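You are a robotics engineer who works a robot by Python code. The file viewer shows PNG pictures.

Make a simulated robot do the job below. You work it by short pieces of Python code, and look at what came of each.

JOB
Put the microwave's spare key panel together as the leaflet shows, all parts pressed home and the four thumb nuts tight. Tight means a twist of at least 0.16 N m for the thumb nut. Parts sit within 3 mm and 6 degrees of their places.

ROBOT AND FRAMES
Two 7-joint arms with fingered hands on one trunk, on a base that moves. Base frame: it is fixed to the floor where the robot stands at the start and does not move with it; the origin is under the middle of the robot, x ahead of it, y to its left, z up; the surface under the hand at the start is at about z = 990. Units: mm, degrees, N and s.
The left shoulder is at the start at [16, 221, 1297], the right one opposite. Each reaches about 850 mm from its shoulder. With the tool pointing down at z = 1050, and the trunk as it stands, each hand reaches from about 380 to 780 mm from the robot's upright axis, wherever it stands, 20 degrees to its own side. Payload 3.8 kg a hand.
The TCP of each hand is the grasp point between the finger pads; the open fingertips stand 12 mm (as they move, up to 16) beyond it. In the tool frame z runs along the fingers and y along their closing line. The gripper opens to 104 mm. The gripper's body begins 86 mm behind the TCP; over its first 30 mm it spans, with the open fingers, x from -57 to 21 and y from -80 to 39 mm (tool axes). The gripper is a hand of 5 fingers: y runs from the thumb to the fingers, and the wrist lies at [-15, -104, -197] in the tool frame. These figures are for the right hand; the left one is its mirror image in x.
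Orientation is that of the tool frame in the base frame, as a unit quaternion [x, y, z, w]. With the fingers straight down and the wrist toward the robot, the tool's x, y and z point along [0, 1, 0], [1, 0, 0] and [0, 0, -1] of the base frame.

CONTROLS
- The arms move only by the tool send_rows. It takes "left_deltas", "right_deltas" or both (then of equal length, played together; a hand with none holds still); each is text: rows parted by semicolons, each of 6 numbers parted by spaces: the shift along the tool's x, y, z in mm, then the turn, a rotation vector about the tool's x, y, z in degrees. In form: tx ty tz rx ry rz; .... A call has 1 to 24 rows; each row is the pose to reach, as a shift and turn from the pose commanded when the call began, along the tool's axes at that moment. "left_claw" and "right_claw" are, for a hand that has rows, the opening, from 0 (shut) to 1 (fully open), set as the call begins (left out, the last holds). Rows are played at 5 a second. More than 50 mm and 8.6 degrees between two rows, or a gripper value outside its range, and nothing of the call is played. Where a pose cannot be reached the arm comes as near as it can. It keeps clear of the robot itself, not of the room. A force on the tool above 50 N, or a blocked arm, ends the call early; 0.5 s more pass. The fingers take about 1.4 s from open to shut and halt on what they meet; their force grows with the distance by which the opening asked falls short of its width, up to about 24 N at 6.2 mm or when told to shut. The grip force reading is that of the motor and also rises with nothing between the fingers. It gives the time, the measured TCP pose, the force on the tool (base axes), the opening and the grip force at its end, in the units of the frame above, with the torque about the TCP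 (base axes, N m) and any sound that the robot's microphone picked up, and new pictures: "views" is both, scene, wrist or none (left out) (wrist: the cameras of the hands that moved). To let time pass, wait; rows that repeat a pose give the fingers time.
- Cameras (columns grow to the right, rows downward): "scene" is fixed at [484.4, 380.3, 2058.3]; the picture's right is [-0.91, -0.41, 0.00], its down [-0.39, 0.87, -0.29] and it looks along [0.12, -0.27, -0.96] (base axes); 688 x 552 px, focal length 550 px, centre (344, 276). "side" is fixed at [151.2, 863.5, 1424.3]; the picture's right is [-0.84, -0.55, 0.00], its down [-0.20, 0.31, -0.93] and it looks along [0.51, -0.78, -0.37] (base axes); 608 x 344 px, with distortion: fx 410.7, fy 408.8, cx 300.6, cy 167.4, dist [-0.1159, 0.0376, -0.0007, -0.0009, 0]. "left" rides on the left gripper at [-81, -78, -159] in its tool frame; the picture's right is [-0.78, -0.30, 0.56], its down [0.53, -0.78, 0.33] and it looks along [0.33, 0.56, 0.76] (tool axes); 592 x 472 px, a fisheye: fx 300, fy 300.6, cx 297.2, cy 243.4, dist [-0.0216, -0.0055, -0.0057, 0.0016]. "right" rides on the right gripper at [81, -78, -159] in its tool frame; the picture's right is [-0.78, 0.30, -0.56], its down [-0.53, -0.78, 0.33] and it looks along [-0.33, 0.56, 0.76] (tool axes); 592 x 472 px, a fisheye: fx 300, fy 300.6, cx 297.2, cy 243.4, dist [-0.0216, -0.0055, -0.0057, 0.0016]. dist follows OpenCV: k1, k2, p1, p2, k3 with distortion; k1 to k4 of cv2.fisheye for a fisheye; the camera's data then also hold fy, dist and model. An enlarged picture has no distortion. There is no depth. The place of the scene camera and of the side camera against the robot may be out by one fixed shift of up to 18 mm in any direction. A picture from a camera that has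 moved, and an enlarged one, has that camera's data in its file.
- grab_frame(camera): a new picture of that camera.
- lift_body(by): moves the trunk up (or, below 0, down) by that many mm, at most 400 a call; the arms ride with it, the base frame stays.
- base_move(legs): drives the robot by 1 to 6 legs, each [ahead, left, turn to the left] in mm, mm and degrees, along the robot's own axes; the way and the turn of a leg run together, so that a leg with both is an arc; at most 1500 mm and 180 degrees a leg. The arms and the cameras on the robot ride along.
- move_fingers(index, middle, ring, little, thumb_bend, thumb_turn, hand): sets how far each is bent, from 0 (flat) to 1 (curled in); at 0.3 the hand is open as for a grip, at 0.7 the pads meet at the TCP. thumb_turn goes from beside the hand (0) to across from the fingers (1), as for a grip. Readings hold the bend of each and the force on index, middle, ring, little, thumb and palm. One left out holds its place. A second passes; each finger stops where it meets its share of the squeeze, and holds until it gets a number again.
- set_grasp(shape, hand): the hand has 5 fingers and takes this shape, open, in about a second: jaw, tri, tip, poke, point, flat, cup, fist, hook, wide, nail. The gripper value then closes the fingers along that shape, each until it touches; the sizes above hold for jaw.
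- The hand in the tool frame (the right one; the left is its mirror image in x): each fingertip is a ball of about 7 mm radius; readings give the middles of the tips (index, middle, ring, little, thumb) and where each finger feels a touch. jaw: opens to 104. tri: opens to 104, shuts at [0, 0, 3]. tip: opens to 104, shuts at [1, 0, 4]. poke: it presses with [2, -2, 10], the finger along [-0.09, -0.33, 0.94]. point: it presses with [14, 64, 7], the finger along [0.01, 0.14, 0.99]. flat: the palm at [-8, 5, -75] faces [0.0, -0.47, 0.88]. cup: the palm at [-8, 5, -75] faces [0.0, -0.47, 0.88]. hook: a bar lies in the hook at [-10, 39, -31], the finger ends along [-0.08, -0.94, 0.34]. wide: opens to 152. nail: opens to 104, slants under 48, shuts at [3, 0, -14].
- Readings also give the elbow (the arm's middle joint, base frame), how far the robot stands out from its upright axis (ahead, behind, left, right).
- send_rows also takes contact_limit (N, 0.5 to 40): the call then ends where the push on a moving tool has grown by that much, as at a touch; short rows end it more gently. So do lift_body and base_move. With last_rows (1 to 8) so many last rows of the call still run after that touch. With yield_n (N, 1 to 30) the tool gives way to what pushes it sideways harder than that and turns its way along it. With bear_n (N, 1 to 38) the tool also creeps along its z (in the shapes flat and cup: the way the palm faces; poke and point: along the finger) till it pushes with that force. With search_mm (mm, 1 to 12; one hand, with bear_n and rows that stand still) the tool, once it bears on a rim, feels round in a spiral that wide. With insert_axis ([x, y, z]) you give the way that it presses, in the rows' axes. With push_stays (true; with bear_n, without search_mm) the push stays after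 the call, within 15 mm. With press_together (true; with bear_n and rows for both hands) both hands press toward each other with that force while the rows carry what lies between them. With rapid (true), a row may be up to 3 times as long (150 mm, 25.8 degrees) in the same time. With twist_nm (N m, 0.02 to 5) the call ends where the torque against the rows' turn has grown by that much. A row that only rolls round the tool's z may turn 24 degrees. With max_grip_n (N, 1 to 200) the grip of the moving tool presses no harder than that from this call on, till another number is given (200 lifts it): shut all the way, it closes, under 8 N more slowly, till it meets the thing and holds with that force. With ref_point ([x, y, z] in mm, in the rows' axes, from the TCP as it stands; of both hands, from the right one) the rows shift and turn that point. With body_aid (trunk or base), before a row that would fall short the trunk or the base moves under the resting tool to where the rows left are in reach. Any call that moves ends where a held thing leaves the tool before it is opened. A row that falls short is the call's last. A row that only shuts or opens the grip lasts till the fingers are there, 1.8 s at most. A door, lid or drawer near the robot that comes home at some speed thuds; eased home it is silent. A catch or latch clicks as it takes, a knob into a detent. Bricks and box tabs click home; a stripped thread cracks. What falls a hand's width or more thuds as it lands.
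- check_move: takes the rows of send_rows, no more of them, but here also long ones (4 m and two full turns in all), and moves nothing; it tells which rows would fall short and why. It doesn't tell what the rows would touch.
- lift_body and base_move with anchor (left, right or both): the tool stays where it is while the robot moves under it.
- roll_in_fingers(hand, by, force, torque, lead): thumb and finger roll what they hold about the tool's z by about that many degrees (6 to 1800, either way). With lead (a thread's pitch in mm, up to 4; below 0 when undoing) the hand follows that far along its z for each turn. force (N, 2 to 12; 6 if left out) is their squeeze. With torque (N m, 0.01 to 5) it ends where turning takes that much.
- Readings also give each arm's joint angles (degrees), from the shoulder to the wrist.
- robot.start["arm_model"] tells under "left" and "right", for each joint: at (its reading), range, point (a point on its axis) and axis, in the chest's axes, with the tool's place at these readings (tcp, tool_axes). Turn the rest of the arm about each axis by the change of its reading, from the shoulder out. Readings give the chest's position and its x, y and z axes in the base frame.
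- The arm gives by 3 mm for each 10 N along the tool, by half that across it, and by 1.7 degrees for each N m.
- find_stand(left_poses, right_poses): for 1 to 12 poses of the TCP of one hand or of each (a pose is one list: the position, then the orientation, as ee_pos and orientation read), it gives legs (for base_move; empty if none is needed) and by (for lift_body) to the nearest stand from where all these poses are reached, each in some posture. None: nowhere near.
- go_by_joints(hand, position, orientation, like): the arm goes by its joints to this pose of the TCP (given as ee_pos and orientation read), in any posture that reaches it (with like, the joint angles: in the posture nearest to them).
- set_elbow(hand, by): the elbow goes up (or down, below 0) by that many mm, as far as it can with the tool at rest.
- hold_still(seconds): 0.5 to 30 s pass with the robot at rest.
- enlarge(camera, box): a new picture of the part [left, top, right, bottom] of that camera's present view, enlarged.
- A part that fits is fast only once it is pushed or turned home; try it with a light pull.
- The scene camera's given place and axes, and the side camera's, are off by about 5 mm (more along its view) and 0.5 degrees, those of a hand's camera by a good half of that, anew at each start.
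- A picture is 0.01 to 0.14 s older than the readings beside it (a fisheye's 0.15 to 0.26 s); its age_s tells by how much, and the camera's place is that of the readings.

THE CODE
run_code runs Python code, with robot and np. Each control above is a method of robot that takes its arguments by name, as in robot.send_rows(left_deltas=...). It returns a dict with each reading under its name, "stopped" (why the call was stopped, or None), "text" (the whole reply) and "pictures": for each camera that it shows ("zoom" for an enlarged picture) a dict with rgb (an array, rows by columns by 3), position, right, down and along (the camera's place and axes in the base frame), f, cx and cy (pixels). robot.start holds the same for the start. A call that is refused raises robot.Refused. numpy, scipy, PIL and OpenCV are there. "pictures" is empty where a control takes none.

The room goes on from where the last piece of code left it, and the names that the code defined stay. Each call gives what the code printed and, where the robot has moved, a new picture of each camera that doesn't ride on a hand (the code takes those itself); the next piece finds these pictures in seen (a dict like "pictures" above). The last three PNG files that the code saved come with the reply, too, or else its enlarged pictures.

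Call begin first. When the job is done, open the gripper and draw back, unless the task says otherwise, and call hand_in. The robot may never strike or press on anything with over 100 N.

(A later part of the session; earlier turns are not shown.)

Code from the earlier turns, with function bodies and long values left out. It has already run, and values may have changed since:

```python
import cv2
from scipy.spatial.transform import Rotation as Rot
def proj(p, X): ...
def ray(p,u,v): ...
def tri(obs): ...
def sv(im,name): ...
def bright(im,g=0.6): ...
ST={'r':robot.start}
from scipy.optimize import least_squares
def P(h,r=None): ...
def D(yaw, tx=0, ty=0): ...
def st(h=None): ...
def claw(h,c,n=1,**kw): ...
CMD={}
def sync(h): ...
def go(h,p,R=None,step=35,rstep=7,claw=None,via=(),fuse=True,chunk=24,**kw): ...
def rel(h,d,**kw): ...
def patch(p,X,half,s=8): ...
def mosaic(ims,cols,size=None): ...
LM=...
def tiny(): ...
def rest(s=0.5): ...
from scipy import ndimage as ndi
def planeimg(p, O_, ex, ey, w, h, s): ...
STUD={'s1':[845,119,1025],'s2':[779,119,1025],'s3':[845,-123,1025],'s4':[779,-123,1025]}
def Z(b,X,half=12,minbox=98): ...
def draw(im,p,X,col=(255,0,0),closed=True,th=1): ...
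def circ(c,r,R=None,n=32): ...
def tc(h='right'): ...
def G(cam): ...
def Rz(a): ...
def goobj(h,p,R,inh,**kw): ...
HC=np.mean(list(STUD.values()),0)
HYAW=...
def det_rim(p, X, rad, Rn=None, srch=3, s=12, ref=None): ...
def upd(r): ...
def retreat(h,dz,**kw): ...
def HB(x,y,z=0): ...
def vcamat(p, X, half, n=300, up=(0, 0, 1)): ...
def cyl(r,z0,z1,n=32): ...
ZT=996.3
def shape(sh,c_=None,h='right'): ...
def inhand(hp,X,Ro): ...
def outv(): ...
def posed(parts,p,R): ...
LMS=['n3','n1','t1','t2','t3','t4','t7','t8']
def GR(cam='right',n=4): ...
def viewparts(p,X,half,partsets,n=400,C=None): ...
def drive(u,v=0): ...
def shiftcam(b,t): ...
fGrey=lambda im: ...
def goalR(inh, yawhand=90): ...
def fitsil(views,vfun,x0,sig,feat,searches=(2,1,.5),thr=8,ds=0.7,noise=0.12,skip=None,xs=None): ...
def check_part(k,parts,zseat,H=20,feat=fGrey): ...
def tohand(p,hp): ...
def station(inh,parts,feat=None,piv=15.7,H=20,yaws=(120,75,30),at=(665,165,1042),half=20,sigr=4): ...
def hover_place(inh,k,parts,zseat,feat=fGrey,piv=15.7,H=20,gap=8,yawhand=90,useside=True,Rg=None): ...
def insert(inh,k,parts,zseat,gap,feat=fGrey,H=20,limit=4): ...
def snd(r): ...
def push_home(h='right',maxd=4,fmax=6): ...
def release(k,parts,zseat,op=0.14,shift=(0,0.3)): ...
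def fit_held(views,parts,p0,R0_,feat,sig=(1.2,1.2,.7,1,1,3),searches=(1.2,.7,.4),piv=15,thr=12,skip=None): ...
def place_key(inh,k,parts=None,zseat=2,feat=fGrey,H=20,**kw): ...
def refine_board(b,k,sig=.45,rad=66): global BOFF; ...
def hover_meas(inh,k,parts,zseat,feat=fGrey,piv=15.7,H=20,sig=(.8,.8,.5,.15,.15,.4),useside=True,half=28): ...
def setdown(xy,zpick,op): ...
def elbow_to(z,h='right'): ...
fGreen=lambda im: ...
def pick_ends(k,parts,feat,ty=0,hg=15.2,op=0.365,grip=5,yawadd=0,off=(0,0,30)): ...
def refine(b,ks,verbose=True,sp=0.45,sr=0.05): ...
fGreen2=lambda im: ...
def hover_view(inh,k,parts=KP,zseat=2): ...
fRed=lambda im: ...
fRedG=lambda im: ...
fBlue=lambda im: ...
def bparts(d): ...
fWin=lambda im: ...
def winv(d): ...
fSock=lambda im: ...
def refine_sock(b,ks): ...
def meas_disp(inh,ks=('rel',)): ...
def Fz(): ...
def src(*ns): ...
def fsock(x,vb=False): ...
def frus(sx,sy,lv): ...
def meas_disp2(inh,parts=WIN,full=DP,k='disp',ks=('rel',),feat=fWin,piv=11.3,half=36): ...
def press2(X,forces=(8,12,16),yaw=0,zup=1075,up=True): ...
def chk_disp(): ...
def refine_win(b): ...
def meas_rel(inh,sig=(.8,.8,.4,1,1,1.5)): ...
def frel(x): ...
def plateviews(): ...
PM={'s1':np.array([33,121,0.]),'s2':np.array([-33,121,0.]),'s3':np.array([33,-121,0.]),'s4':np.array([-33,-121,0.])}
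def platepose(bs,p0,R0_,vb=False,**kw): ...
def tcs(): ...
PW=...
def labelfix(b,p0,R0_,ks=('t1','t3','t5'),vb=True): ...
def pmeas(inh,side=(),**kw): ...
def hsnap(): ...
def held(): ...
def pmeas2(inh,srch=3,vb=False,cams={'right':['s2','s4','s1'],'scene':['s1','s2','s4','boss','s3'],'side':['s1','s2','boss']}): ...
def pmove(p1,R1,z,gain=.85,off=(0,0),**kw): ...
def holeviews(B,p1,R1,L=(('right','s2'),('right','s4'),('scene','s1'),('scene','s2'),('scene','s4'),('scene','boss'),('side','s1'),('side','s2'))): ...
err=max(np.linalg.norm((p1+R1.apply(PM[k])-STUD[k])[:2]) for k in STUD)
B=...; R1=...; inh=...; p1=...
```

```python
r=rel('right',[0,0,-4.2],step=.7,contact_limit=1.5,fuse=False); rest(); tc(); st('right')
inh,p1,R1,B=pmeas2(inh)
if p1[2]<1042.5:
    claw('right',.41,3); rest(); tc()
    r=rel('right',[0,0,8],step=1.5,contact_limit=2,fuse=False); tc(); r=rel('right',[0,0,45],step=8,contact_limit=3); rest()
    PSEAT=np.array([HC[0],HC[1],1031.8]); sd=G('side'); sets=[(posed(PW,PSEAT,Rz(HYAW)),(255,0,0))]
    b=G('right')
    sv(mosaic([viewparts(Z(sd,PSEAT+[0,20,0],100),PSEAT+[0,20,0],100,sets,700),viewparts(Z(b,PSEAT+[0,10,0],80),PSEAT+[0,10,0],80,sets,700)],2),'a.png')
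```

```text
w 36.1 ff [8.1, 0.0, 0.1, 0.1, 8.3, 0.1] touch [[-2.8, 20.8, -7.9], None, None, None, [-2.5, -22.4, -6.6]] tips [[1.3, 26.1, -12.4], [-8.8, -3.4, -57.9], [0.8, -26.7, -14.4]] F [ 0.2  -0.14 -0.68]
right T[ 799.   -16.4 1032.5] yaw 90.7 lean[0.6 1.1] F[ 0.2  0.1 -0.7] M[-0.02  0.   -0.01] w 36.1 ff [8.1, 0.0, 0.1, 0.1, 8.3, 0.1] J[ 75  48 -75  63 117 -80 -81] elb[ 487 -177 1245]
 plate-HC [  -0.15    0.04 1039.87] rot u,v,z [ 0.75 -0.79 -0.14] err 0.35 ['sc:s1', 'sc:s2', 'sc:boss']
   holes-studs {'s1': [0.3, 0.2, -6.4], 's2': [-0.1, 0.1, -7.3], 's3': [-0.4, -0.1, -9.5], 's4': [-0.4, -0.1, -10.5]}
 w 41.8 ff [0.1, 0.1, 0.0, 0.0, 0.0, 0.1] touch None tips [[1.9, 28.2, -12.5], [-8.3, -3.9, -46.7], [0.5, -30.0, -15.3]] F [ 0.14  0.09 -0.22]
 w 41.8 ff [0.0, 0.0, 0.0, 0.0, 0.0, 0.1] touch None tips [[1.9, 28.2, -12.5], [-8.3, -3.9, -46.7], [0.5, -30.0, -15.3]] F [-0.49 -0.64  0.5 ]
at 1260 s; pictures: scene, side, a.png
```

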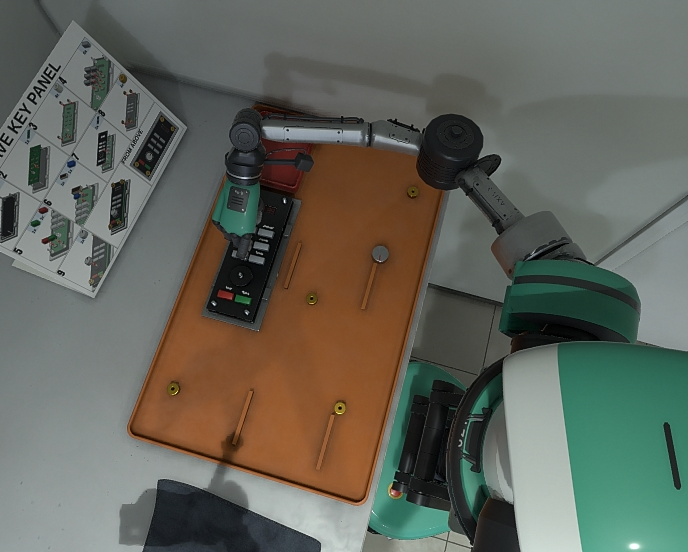

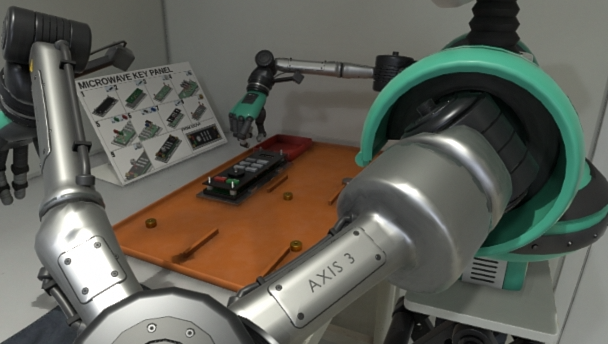

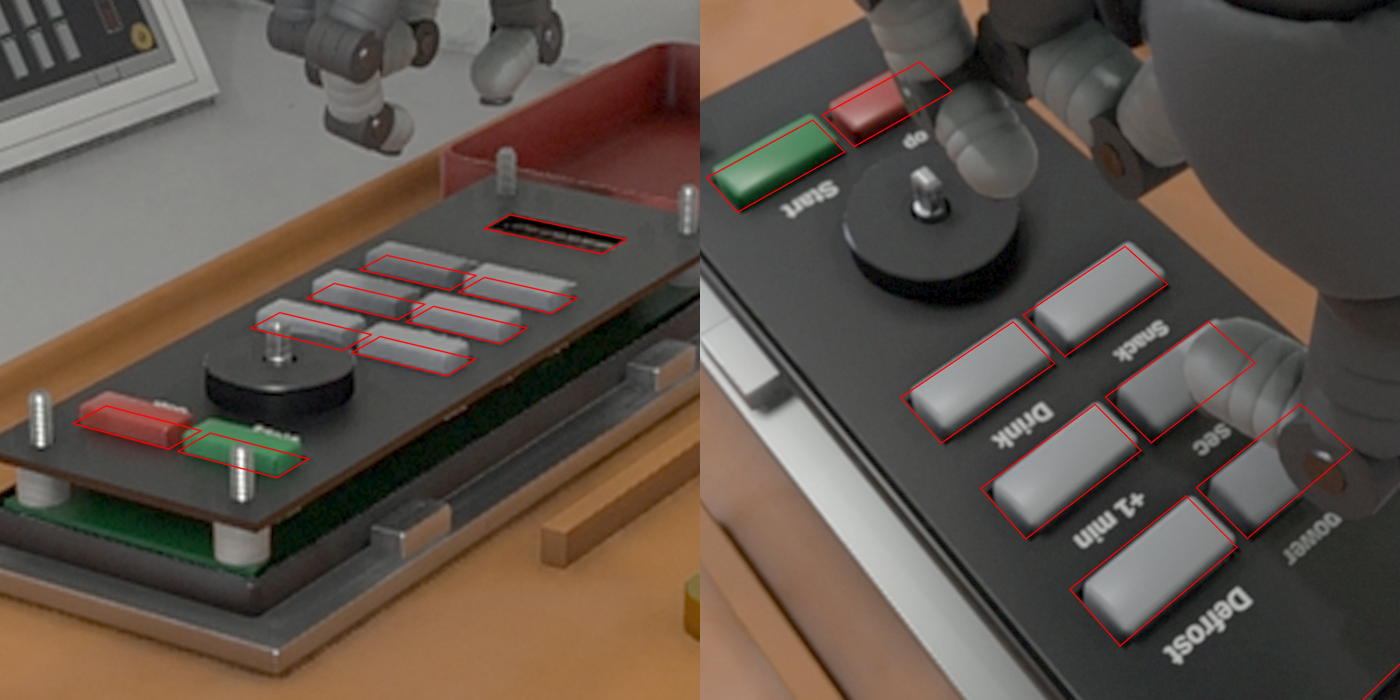

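```python
go('right',[790,-30,1105],D(45),step=15,rstep=6,chunk=4); go('right',[790,-50,1105],D(0),step=15,rstep=6,chunk=4); elbow_to(1190); st('right'); print(outv())
shape('poke'); print(press2(HB(-2,-73,16.3),(8,),zup=1085))
go('right',[760,0,1110],D(0),step=20,chunk=4); rest()
b=GR(); sc=G('scene'); sd=G('side'); M=Rz(HYAW).as_matrix()
sv(mosaic([bright(planeimg(Z(sc,PSEAT,150),PSEAT,-M[:,1],M[:,0],300,130,4)),viewparts(Z(sd,PSEAT+[0,0,0],110),PSEAT,110,[(posed(PW,PSEAT,Rz(HYAW)),(255,0,0))],520)],2),'a.png')
```

```text
right T[ 790.1  -49.1 1105.1] yaw -0.1 lean[ 0.1 -0.1] F[0.2 0.3 0. ] M[-0.01 -0.03 -0.01] w 41.7 ff [0.0, 0.0, 0.1, 0.0, 0.1, 0.0] J[ 47  58 -34 107  52 -80  33] elb[ 413 -217 1195]
-296
STOPPED: stopped in row 7 (right hand): the force on the tool changed by as much as was asked; the commanded pose now lies on the row's line, as far along as the tool got
touch [ 805.8  -74.  1033.1] [-0.  -0.4  1.3]
8 tip [ 805.7  -73.7 1033.1] F [ 0.5 -0.3  7.6] [7.8, 0.1, 0.0, 0.0, 0.1, 0.0]
False
refine [ 0.72 -0.11 -0.54] ['n3', 'n1'] [0.11 0.18]
at 1281 s; pictures: scene, side
```

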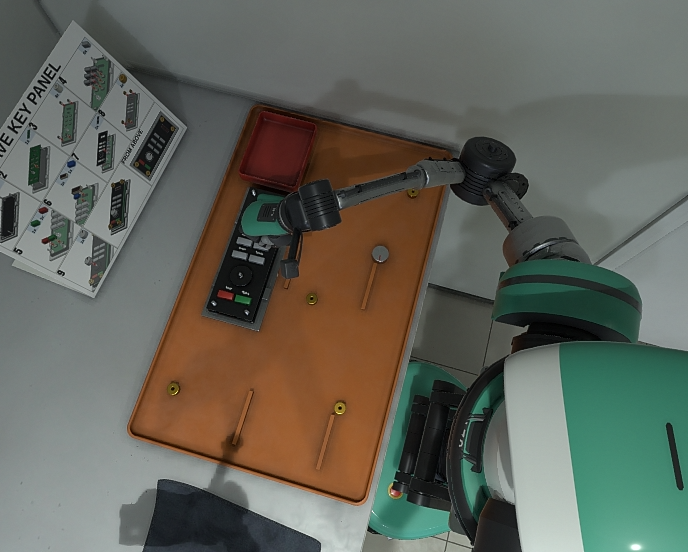

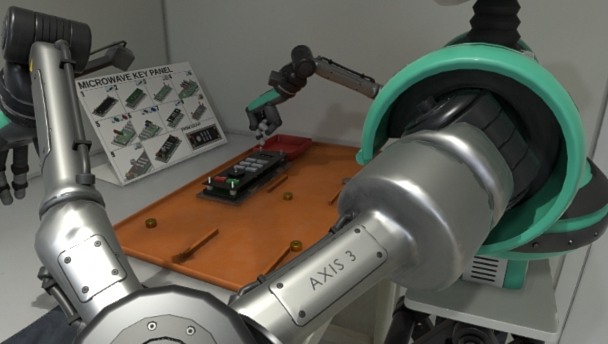

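```python
go('right',[700,50,1090],D(20),step=20,chunk=4); shape('tri',0.33); go('right',[668,52,1042],D(20),step=12,chunk=4,contact_limit=3); rest(); st('right'); tc()
b=GR(); X=LM['n3']-[0,0,5]; pa=Z(b,X,18); sd=G('side'); pb=Z(sd,X,18); sc=G('scene')
ims=[viewparts(pa,X,17,[],450),viewparts(pb,X,17,[],450),viewparts(Z(sd,STUD['s2']-[0,0,8],16),STUD['s2']-[0,0,8],17,[],450)]
sv(mosaic(ims,3),'a.png')
M=Rz(HYAW).as_matrix(); sv(bright(planeimg(Z(sc,PSEAT,150),PSEAT,-M[:,1],M[:,0],300,130,4)),'b.png')
```

```text
right T[ 667.9   51.8 1043. ] yaw 20.0 lean[-0.1 -0.1] F[0.6 0.4 0.1] M[0.01 0.01 0.  ] w 34.6 ff [0.1, 0.1, 0.1, 0.0, 0.0, 0.0] J[ 28  67 -34 133  51 -69  35] elb[ 360 -241 1193]
 w 34.6 ff [0.1, 0.1, 0.1, 0.0, 0.0, 0.0] touch None tips [[8.9, 24.7, 3.4], [-8.9, 25.1, 4.5], [-0.2, -25.5, 2.6]] F [-0.36 -0.25 -0.25]
refine [-0.1   0.   -0.16] ['n1'] [0.07]
at 1289 s; pictures: scene, side, a.png, b.png
```

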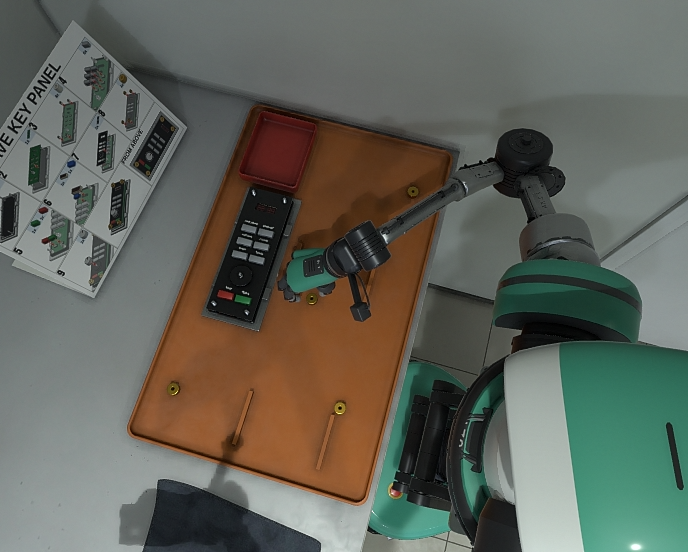

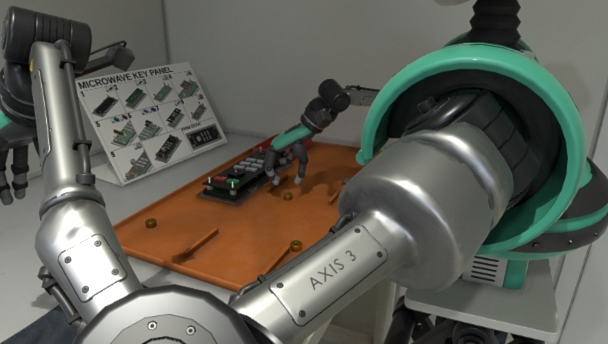

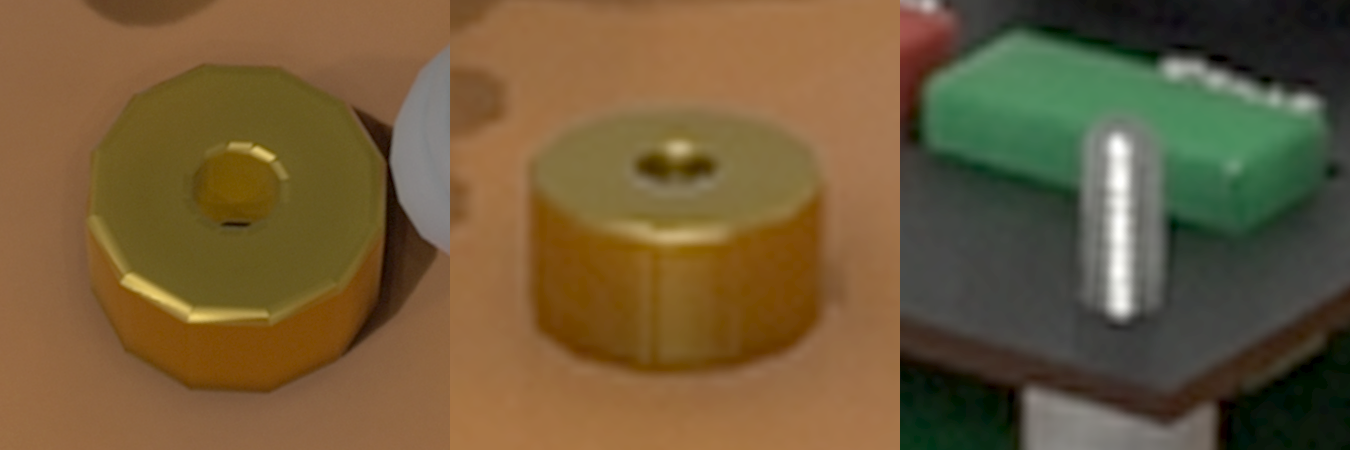

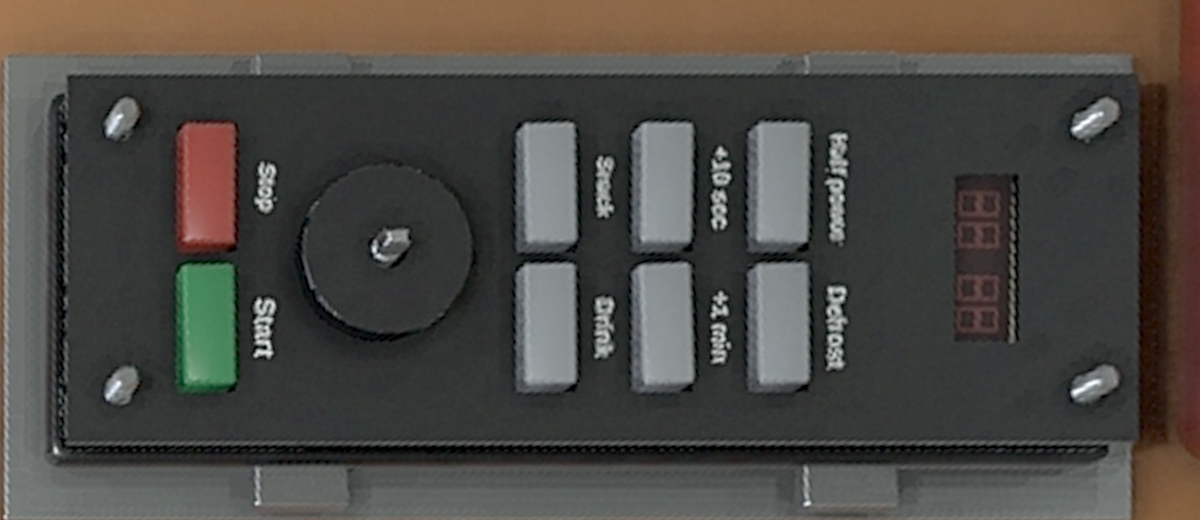

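```python
NH=11.0
def det_nut(p,X,Rn=None,rad=10.9,srch=3,s=10,dbg=False):
    half=rad+srch+3; ex=np.array([0,-1,0.]);ey=np.array([1,0,0.])
    if Rn is not None: M=Rn.as_matrix(); ex,ey=-M[:,1],M[:,0]
    im=cv2.GaussianBlur(planeimg(p,X,ex,ey,2*half,2*half,s).astype(np.float32),(0,0),1.0); R_,G_,B_=im[...,0],im[...,1],im[...,2]
    F=np.minimum((G_-B_)/(G_+8)*1.6,(G_/(R_+4)-.55)*2.5).clip(0,1).astype(np.float32)   # yellow: not grey, not orange
    ang=np.arange(96)*2*np.pi/96; g=np.arange(-srch,srch+.01,.25)
    def samp(cx,cy,r): return cv2.remap(F,((half+cx[:,None]+r*np.cos(ang))*s-.5).astype(np.float32),((half-cy[:,None]-r*np.sin(ang))*s-.5).astype(np.float32),cv2.INTER_LINEAR,borderMode=cv2.BORDER_REPLICATE)
    CX,CY=[a.ravel() for a in np.meshgrid(g,g)]; sc_=(samp(CX,CY,rad-.6)-samp(CX,CY,rad+.6)).mean(1); i=sc_.argmax(); c=np.array([CX[i],CY[i]])
    rs=np.arange(rad-1.2,rad+1.2,.05); pr=np.array([samp(c[:1],c[1:],r)[0] for r in rs]); gr=ndi.gaussian_filter1d(pr[:-8]-pr[8:],2,axis=0); pts=[];aa=[]
    for j in range(96):
        k=gr[:,j].argmax()
        if gr[k,j]>.12 and 0<k<len(gr)-1: pts.append(c+rs[k+4]*np.array([np.cos(ang[j]),np.sin(ang[j])]))
    pts=np.array(pts)
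    def f(x):
        d=pts-x[:2]; a=np.arctan2(d[:,1],d[:,0])-x[3]; a=(a+np.pi/12)%(np.pi/6)-np.pi/12
        return np.r_[np.linalg.norm(d,axis=1)*np.cos(a)-x[2],(x[2]-rad)*.3]
    sol=min([least_squares(f,np.r_[c,rad,ph],loss='cauchy',f_scale=.1) for ph in np.radians([0,7.5,15,22.5])],key=lambda s_:s_.cost); c=sol.x[:2]
    if dbg: sv((F*255).astype(np.uint8),'f.png')
    return np.asarray(X)+c[0]*ex+c[1]*ey,float(sc_[i]),float(sol.x[2]),int((np.abs(sol.fun)<.2).sum()),float((np.degrees(sol.x[3])-90)%30)
def nutv(yaw=0,z0=-NH,z1=0): return Rz(yaw+15).apply(cyl(11/np.cos(np.pi/12),z0,z1,n=12))
X=np.r_[LM['n3'][:2],ZT+NH]
for p in (pa,pb,Z(sc,X,18)): d=det_nut(p,X); print(np.round(d[0],2),np.round(d[1:],2))
obs=[(p,*proj(p,det_nut(p,X)[0])[0]) for p in (pa,pb,Z(sc,X,18))]; print(tri(obs))
d=det_nut(pa,X,dbg=True); sv(viewparts(pa,X-[0,0,5],17,[([d[0]+nutv(d[4])],(255,0,0))],450),'a.png'); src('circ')
```

```text
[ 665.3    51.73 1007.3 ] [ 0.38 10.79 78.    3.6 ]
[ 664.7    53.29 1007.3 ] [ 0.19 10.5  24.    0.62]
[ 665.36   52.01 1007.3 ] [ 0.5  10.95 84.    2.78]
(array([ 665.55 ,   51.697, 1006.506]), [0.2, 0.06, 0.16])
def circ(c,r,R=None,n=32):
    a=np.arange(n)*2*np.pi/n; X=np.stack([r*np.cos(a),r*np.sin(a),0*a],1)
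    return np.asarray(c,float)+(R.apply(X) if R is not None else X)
at 1289 s; pictures: f.png, a.png
```

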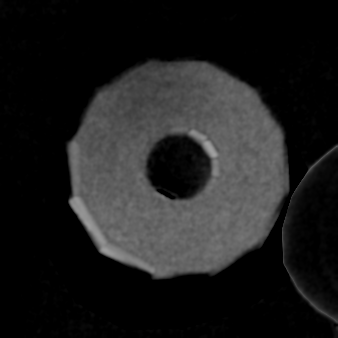

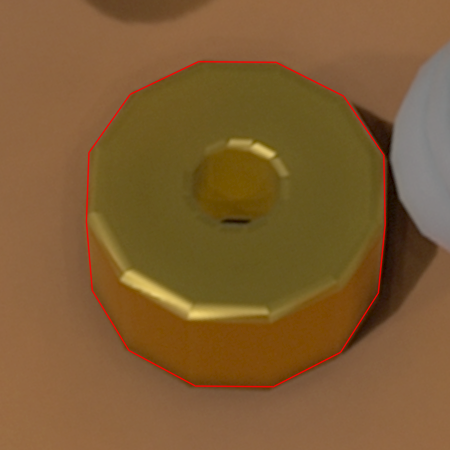

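```python
NE=10.5
def near30(a,want): return a+30*round((want-a)/30)
def pick_nut(X,yawwant,grip=7,op=.33,ty=0,tx=0,zhov=30):
    X=np.r_[X[:2],ZT+NE]; mid=np.array([0,-1.0,3.6])
    rest(); b=G('right'); d=det_nut(Z(b,X,18),X,srch=4); print(' nut',np.round(d[0],2),np.round(d[1:],2))
    if d[3]<40: raise RuntimeError('check')
    R=D(near30(d[4],yawwant),tx,ty); c=np.r_[d[0][:2],ZT+8.6]-R.apply(mid)
    go('right',c+[0,0,16],R,step=6,contact_limit=3,claw=op); rest(); b=G('right'); d=det_nut(Z(b,X,18),d[0],srch=2); print(' nut',np.round(d[0],2),np.round(d[1:],2))
    corr=(CMD['right'][0]-b['hp'][0]); c=np.r_[d[0][:2],ZT+8.6]-R.apply(mid)+corr*[1,1,.5]
    r=go('right',c+[0,0,3],R,step=3,contact_limit=2,fuse=False)
    if r['stopped']: tc(); raise RuntimeError('touch')
    r=go('right',c+[0,0,-3],R,step=.6,contact_limit=1.2,fuse=False); rest(); tc(); z=P('right')[0][2]; print(' z',z)
    if z>c[2]+1.5: raise RuntimeError('high')
    claw('right',0,4,max_grip_n=grip); rest(); tc(); b=G('right'); hp=b['hp']
    inh=inhand(hp,np.r_[d[0][:2],ZT+NE],Rz(d[4]))
    rel('right',[0,0,8],step=2,fuse=False); rest(1.5); tc(); held2()
    return nut_inhand(inh)
def held2():
    f=ST['r']['right_finger forces']
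    if f[0]+f[1]<2.5 or f[4]<2.5: tc(); raise RuntimeError('grip')
def nut_inhand(inh,b=None,show=True):
    b=b or G('right'); hp=b['hp']; X,R=hp[0]+hp[1].apply(inh[0]),hp[1]*inh[1]; p=Z(b,X-[0,0,4],20); d=det_nut(p,X,R,srch=2.5)
    R1=R*Rz((d[4]+15)%30-15); ih=inhand(hp,d[0],R1); print(' nut in hand',np.round(ih[0],2),np.round(d[1:],2))
    if show:
        sets=[(posed([nutv(0,-NE,0)],d[0],R1),(255,0,0))]
        sv(mosaic([viewparts(p,X-[0,0,4],22,sets,450),viewparts(Z(G('side'),X-[0,0,5],20),X-[0,0,5],22,sets,450)],2),'a.png')
    return ih
go('right',[666,52,1036],D(33),step=10,contact_limit=3)
inh=pick_nut(LM['n3'],33); LMS[:]=['n1']
```

```text
nut [ 665.4    52.03 1006.8 ] [ 0.39 10.82 81.    3.64]
 nut [ 665.85   52.65 1006.8 ] [ 0.41 10.84 76.    3.28]
STOPPED: stopped in row 10 (right hand): the force on the tool changed by as much as was asked; the commanded pose now lies on the row's line, as far along as the tool got
 w 34.6 ff [0.1, 0.0, 0.0, 0.0, 1.1, 0.1] touch [None, None, None, None, [3.7, -29.4, 13.4]] tips [[8.9, 24.7, 3.4], [-8.9, 25.1, 4.5], [-0.2, -25.5, 2.6]] F [0.18 0.09 0.6 ]
 z 1006.1999999999999
 w 14.9 ff [4.2, 2.8, 0.0, 0.1, 7.7, 0.1] touch [[5.9, 9.7, 3.7], [-5.6, 8.5, 3.0], None, None, [-0.4, -11.9, 3.9]] tips [[8.5, 14.4, 4.0], [-9.4, 14.6, 2.9], [-1.0, -17.0, 3.5]] F [-0.1  -0.18  0.95]
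 w 14.3 ff [4.9, 3.2, 0.1, 0.0, 7.5, 0.0] touch [[6.3, 9.6, 3.1], [-5.7, 9.3, 2.8], None, None, [-0.4, -10.9, 3.0]] tips [[8.5, 14.4, 4.0], [-9.4, 14.6, 2.9], [0.1, -16.5, 3.2]] F [ 0.11  0.22 -0.54]
 nut in hand [ 0.7  -0.31 -0.26] [ 0.36 10.99 55.    3.07]
at 1301 s; pictures: scene, side, a.png
```

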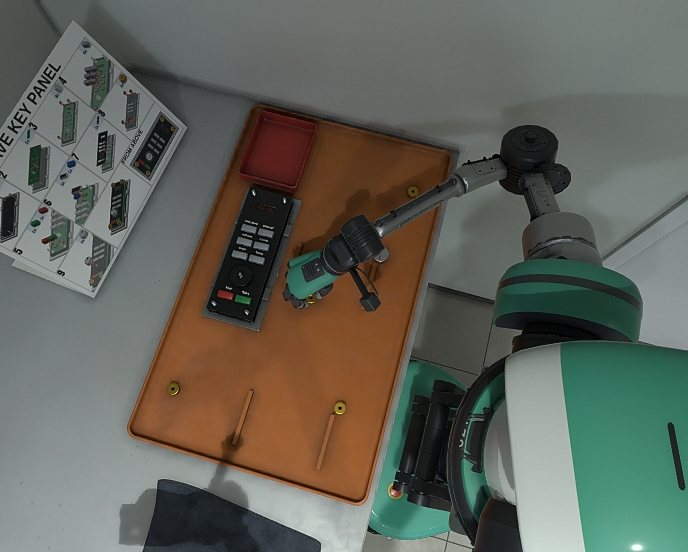

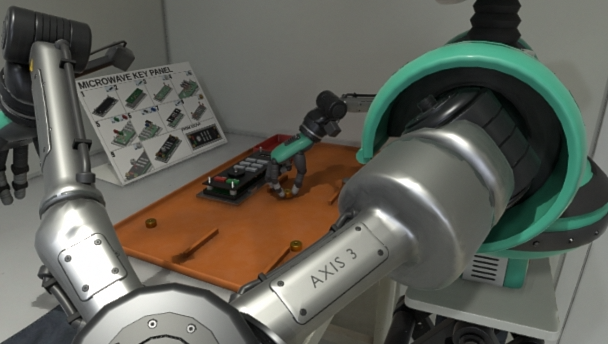

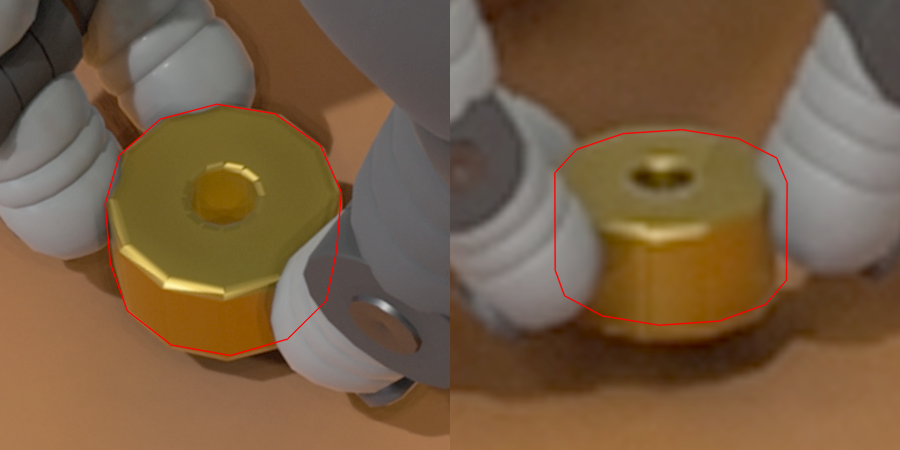

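```python
go('right',[680,150,1060],D(33),step=12,chunk=5); held2(); ims=[]
for yw in (33,75,0):
    go('right',[680,160,1062],D(yw),step=12,rstep=6); rest(); b=G('right'); inh=nut_inhand(inh,b,False); hp=b['hp']; X,R=hp[0]+hp[1].apply(inh[0]),hp[1]*inh[1]
    sets=[(posed([nutv(0,-NE,0)],X,R),(255,0,0))]
    ims.append(viewparts(Z(G('side'),X-[0,0,5],18),X-[0,0,5],18,sets,450))
ims.append(viewparts(Z(b,X-[0,0,5],20),X-[0,0,5],18,sets,450)); sv(mosaic(ims,2),'a.png'); tc(); st('right')
```

```text
nut in hand [ 0.69 -0.33 -0.26] [ 0.36 11.1  57.   27.36]
 nut in hand [ 0.39 -0.23 -0.26] [ 0.36 10.94 54.    1.15]
 nut in hand [ 0.74 -0.85 -0.25] [ 0.37 10.8  61.   28.46]
 w 10.9 ff [5.2, 2.8, 0.1, 0.0, 6.8, 0.0] touch [[6.0, 10.2, 3.7], [-5.8, 9.5, 3.6], None, None, [-1.1, -11.2, 4.0]] tips [[8.5, 14.4, 4.0], [-9.9, 14.2, 4.0], [0.6, -16.6, 3.9]] F [-0.07  0.11 -0.22]
right T[ 680.1  159.9 1062.6] yaw 0.0 lean[-0.2 -0.2] F[-0.5  0.6 -0.7] M[0.03 0.04 0.02] w 10.9 ff [5.2, 2.8, 0.1, 0.0, 6.8, 0.0] J[  44   36  -51  128   27 -101   60] elb[ 459 -132 1126]
at 1311 s; pictures: scene, side, a.png
```

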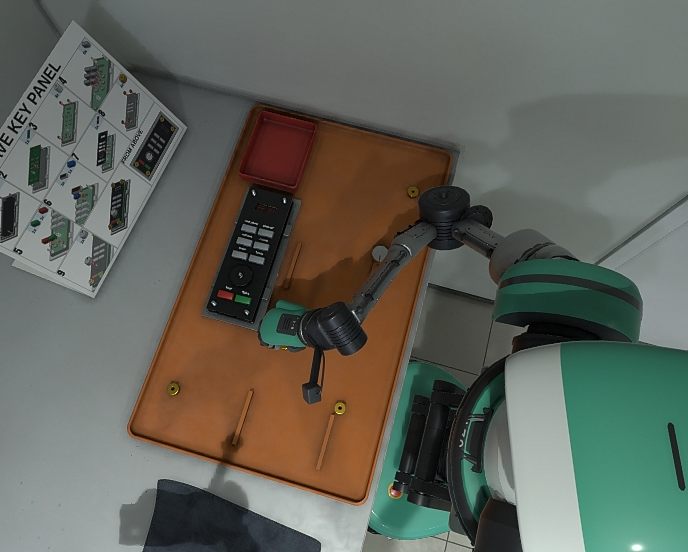

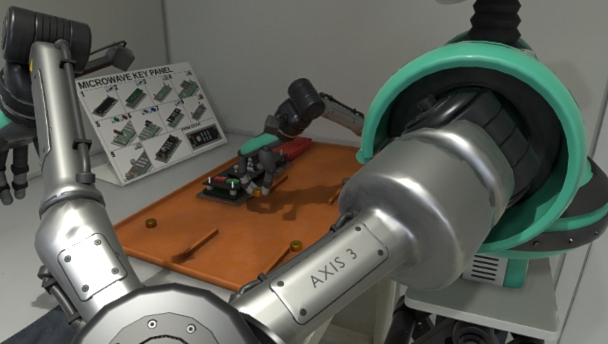

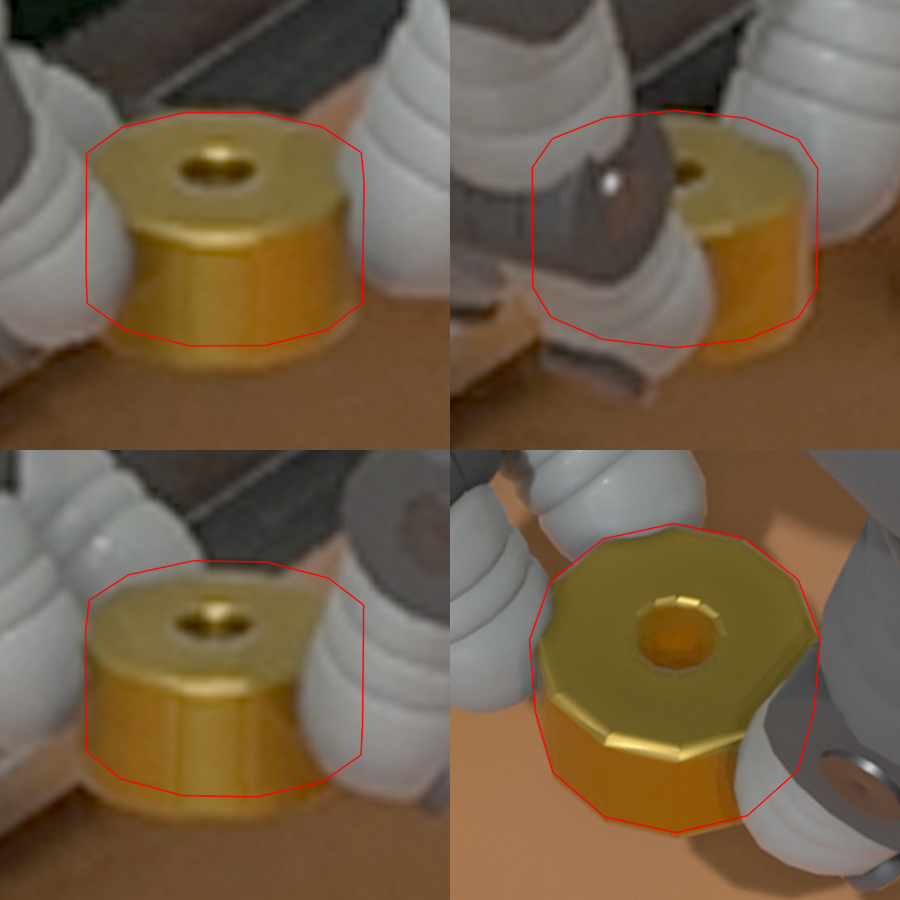

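```python
inh=(inh[0]*[1,1,0]+[0,0,.5],inh[1]); NB=11.2   # outline plane to bottom
def det_stud(p,X,srch=2.0,rad=2.0,s=16):
    half=rad+srch+2; im=cv2.GaussianBlur(patch(p,X,half,s).astype(np.float32),(0,0),1.0).mean(2); ang=np.arange(48)*2*np.pi/48; g=np.arange(-srch,srch+.01,.08)
    def samp(cx,cy,r): return cv2.remap(im,((half+cx[:,None]+r*np.cos(ang))*s-.5).astype(np.float32),((half-cy[:,None]-r*np.sin(ang))*s-.5).astype(np.float32),cv2.INTER_LINEAR,borderMode=cv2.BORDER_REPLICATE)
    CX,CY=[a.ravel() for a in np.meshgrid(g,g)]; i1=samp(CX,CY,rad-.25)
    sc_=np.minimum(np.abs(i1-samp(CX,CY,rad+.25)),18).mean(1)-np.minimum(np.abs(i1-samp(CX,CY,rad-1.0)),25).mean(1)-.5*i1.std(1).clip(0,25); i=sc_.argmax()
    return np.asarray(X)+[CY[i],-CX[i],0],float(sc_[i])
def nut_vs_stud(inh,k,srch=2.5):
    rest(); b=G('right'); inh=nut_inhand(inh,b,False); hp=b['hp']; X,R=hp[0]+hp[1].apply(inh[0]),hp[1]*inh[1]
    p=Z(b,STUD[k],12); S,sc_=det_stud(p,STUD[k],srch); print(' stud seen',np.round(S-STUD[k],2),round(sc_,1),'nut-stud',np.round(X-[0,0,NB]-S,2))
    q=vcamat(p,STUD[k],11,400); im=bright(q['rgb']).copy(); draw(im,q,circ(S,2.0)); sets=[(posed([nutv(0,-NB,0)],X,R),(255,0,0)),([STUD[k]+cyl(3,-14,0)],(0,255,255))]
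    sv(mosaic([im,viewparts(Z(b,X-[0,0,12],26),X-[0,0,12],26,sets,400),viewparts(Z(G('side'),X-[0,0,14],24),X-[0,0,14],24,sets,400)],3),'a.png'); return inh,X-[0,0,NB]-S
k='s2'; Rn=D(45); go('right',[740,130,1085],Rn,step=15,chunk=5); go('right',STUD[k]+[0,0,20+NB]-Rn.apply(inh[0]),Rn,step=10); st('right'); held2()
inh,d=nut_vs_stud(inh,k)
```

```text
right T[ 773.8  119.5 1078.4] yaw 44.9 lean[0.1 0.2] F[ 0.9  0.4 -1.1] M[ 0.02 -0.01 -0.03] w 11.6 ff [5.2, 3.4, 0.1, 0.0, 7.2, 0.0] J[ 50  41 -42 103  64 -75  -2] elb[ 469 -159 1162]
 nut in hand [ 0.19 -0.78  0.5 ] [ 0.34 11.07 60.    2.45]
 stud seen [ 0.54 -0.06  0.  ] 2.3 nut-stud [-0.32 -0.25 20.  ]
at 1315 s; pictures: scene, side, a.png
```

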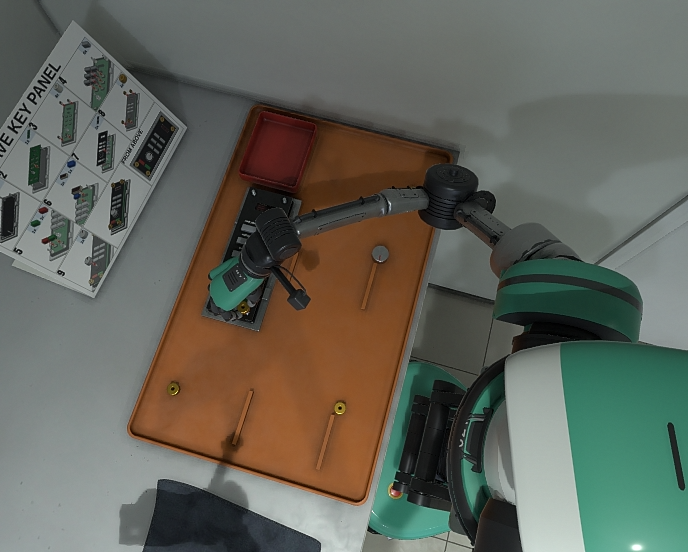

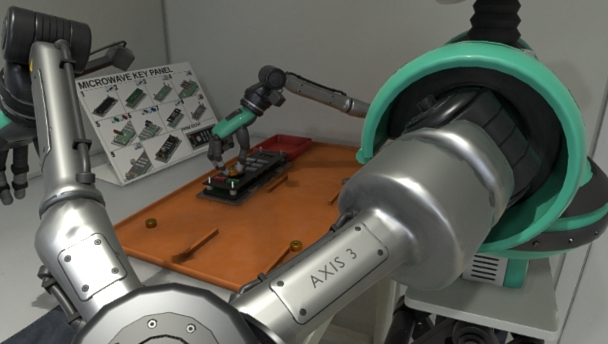

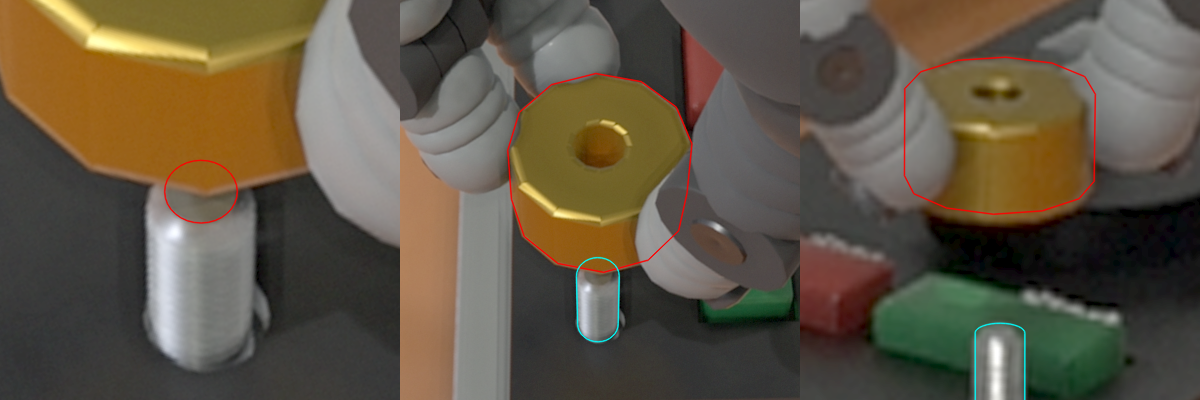

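```python
rel('right',[-d[0]*.6,-d[1]*.6,-16],step=5,fuse=False,contact_limit=2); r=rel('right',[0,0,-12],step=.8,contact_limit=1.5,fuse=False); rest(); st('right'); tc()
def nutview(k,inh=None,X=None,half=22):
    b=G('right'); sd=G('side')
    if inh is not None: hp=b['hp']; X,R=hp[0]+hp[1].apply(inh[0]),hp[1]*inh[1]; print(' nut-stud top',np.round(X-[0,0,NB]-STUD[k],2))
    else: R=Rz(0)
    sets=[(posed([nutv(0,-NB,0)],X,R),(255,0,0)),([STUD[k]+cyl(3,-14.2,0)],(0,255,255))]; C=X-[0,0,8]
    sv(mosaic([viewparts(Z(b,C,26),C,half,sets,500),viewparts(Z(sd,C,24),C,half,sets,500)],2),'a.png')
inh=nut_inhand(inh,show=False); nutview(k,inh)
```

```text
right T[ 773.2  120.3 1050.6] yaw 44.9 lean[0.1 0.2] F[-1.  0.  1.] M[-0.02  0.01  0.02] w 11.6 ff [5.3, 3.0, 0.1, 0.1, 7.4, 0.1] J[ 47  42 -42 102  63 -72  -3] elb[ 460 -153 1153]
 w 11.6 ff [5.3, 3.0, 0.1, 0.1, 7.4, 0.1] touch [[5.6, 10.0, 4.1], [-5.8, 9.3, 4.2], None, None, [0.3, -12.0, 4.2]] tips [[9.3, 12.4, 4.1], [-8.4, 13.4, 4.2], [-0.3, -16.5, 4.4]] F [-0.12 -0.   -0.25]
 nut in hand [ 0.28 -0.81  0.5 ] [ 0.35 11.02 57.   29.35]
 nut-stud top [ 0.28 -0.03 -7.73]
at 1320 s; pictures: scene, side, a.png
```

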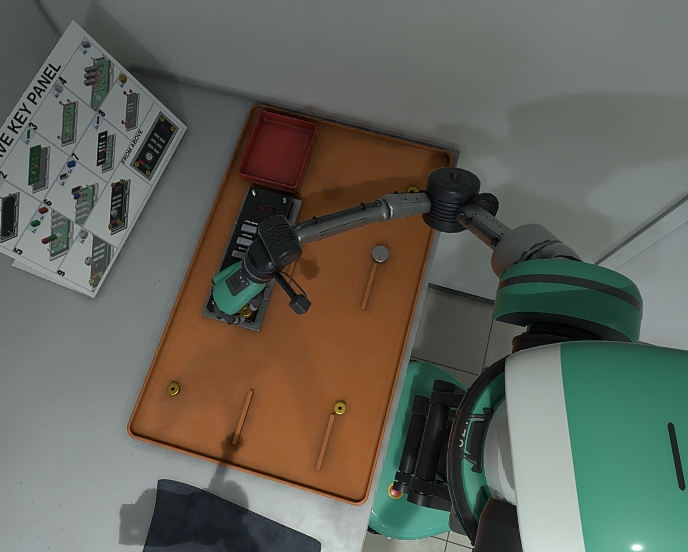

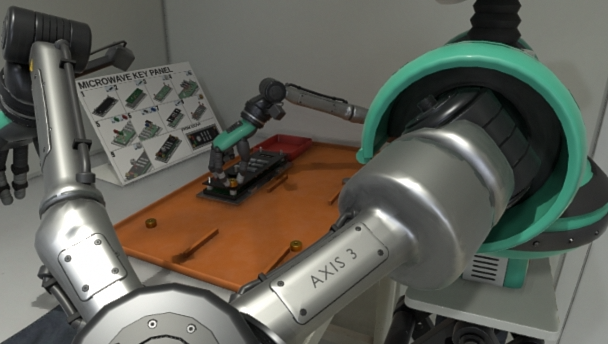

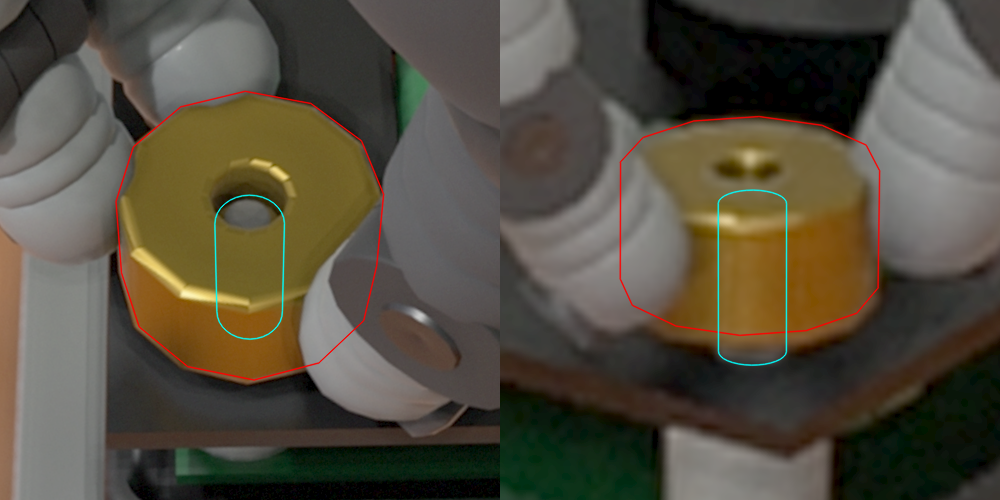

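```python
r=rel('right',[0,0,-6.5],step=.6,contact_limit=1.5,fuse=False); rest(); st('right'); tc()
inh=nut_inhand(inh,show=False); nutview(k,inh)
```

```text
STOPPED: stopped in row 5 (right hand): the force on the tool changed by as much as was asked; the commanded pose now lies on the row's line, as far along as the tool got
right T[ 774.   119.4 1048.2] yaw 44.9 lean[0.2 0.2] F[-0.4 -0.1  0.8] M[-0.03  0.    0.  ] w 11.6 ff [5.3, 3.2, 0.0, 0.0, 7.7, 0.0] J[ 47  42 -42 102  62 -72  -3] elb[ 460 -153 1153]
 w 11.6 ff [5.3, 3.2, 0.0, 0.0, 7.7, 0.0] touch [[6.5, 10.0, 4.0], [-6.1, 9.1, 3.4], None, None, [0.8, -11.7, 3.9]] tips [[9.3, 12.4, 4.1], [-8.4, 13.4, 4.2], [-0.3, -16.5, 4.4]] F [-0.19 -0.16  1.08]
 nut in hand [ 0.17 -0.76  0.5 ] [ 0.34 11.04 59.    0.07]
 nut-stud top [ 0.17  0.11 -9.66]
at 1322 s; pictures: scene, side, a.png
```

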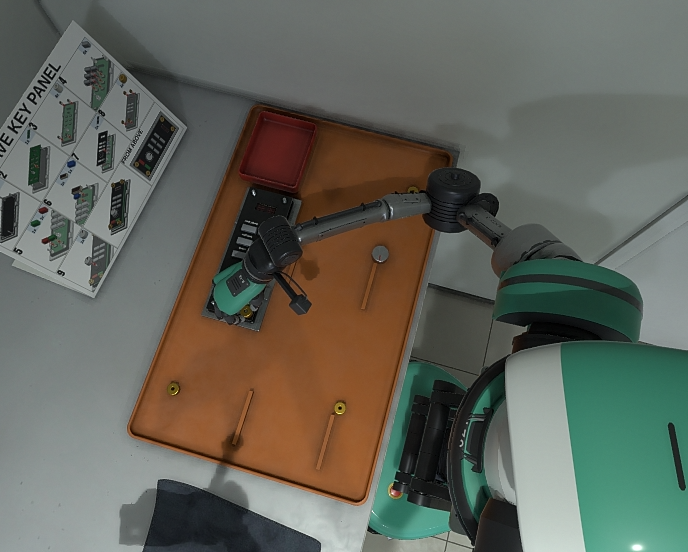

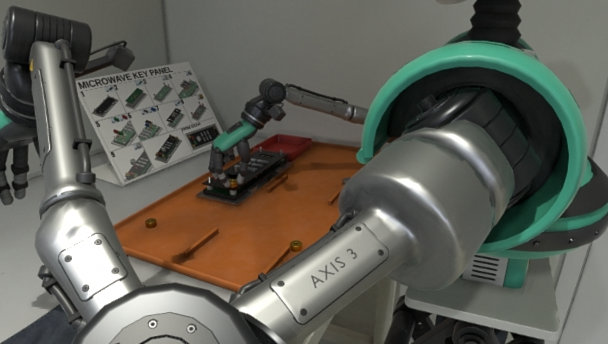

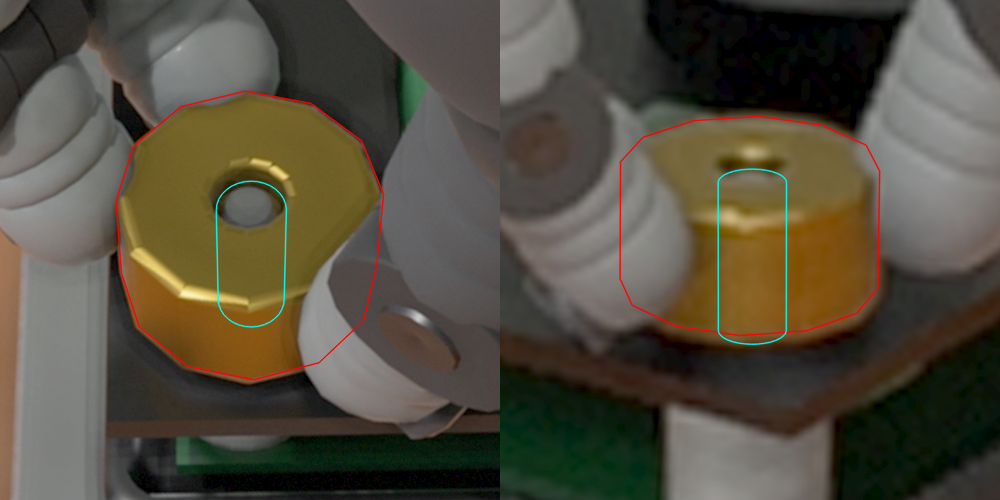

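```python
sync('right'); rp=[float(a) for a in inh[0]+[0,0,6]]
rows=['0 0 0 0 0 0']*2+['0 0 0 0 0 %g'%a for a in range(5,41,5)]+['0 0 0 0 0 40']*2
r=upd(robot.send_rows(right_deltas='; '.join(rows),bear_n=3,twist_nm=.12,ref_point=rp)); print(r['stopped']); rest(); sync('right'); st('right'); tc()
inh=nut_inhand(inh,show=False); nutview(k,inh)
claw('right',.3,2); tc(); retreat('right',30); shape('tip',.3); rest(); tc(); st('right')
```

```text
None
right T[ 773.7  119.4 1047.8] yaw 5.0 lean[ 0.2 -0.2] F[-0.8  2.   2.6] M[ 0.01 -0.    0.04] w 11.1 ff [5.1, 2.8, 0.0, 0.0, 7.6, 0.0] J[ 46  37 -45 110  32 -86  44] elb[ 463 -138 1136]
 w 11.1 ff [5.1, 2.8, 0.0, 0.0, 7.6, 0.0] touch [[5.9, 10.4, 4.0], [-7.1, 9.1, 3.5], None, None, [-0.5, -11.1, 3.1]] tips [[9.3, 12.4, 4.1], [-9.1, 14.0, 4.6], [-0.3, -16.5, 4.4]] F [-0.54  0.61  2.58]
 nut in hand [ 0.03 -0.55  0.5 ] [ 0.3  11.05 63.   29.53]
 nut-stud top [ 0.85 -0.13 -9.89]
 w 29.3 ff [0.0, 0.1, 0.0, 0.0, 0.1, 0.0] touch None tips [[8.8, 23.3, 3.3], [-9.3, 21.6, 3.8], [-0.3, -24.7, 3.5]] F [-0.15  0.24  0.72]
 w 30.2 ff [0.1, 0.0, 0.0, 0.0, 0.0, 0.0] touch None tips [[0.5, 22.3, 4.4], [-8.8, -3.7, -47.1], [0.6, -23.2, 3.1]] F [-0.38  0.06 -0.32]
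right T[ 775.   118.5 1076.1] yaw 5.0 lean[ 0.2 -0.3] F[ 0.4 -0.1  0.4] M[ 0.02 -0.01  0.01] w 30.2 ff [0.1, 0.0, 0.0, 0.0, 0.0, 0.0] J[ 48  36 -44 111  35 -90  43] elb[ 475 -131 1145]
at 1332 s; pictures: scene, side, a.png
```

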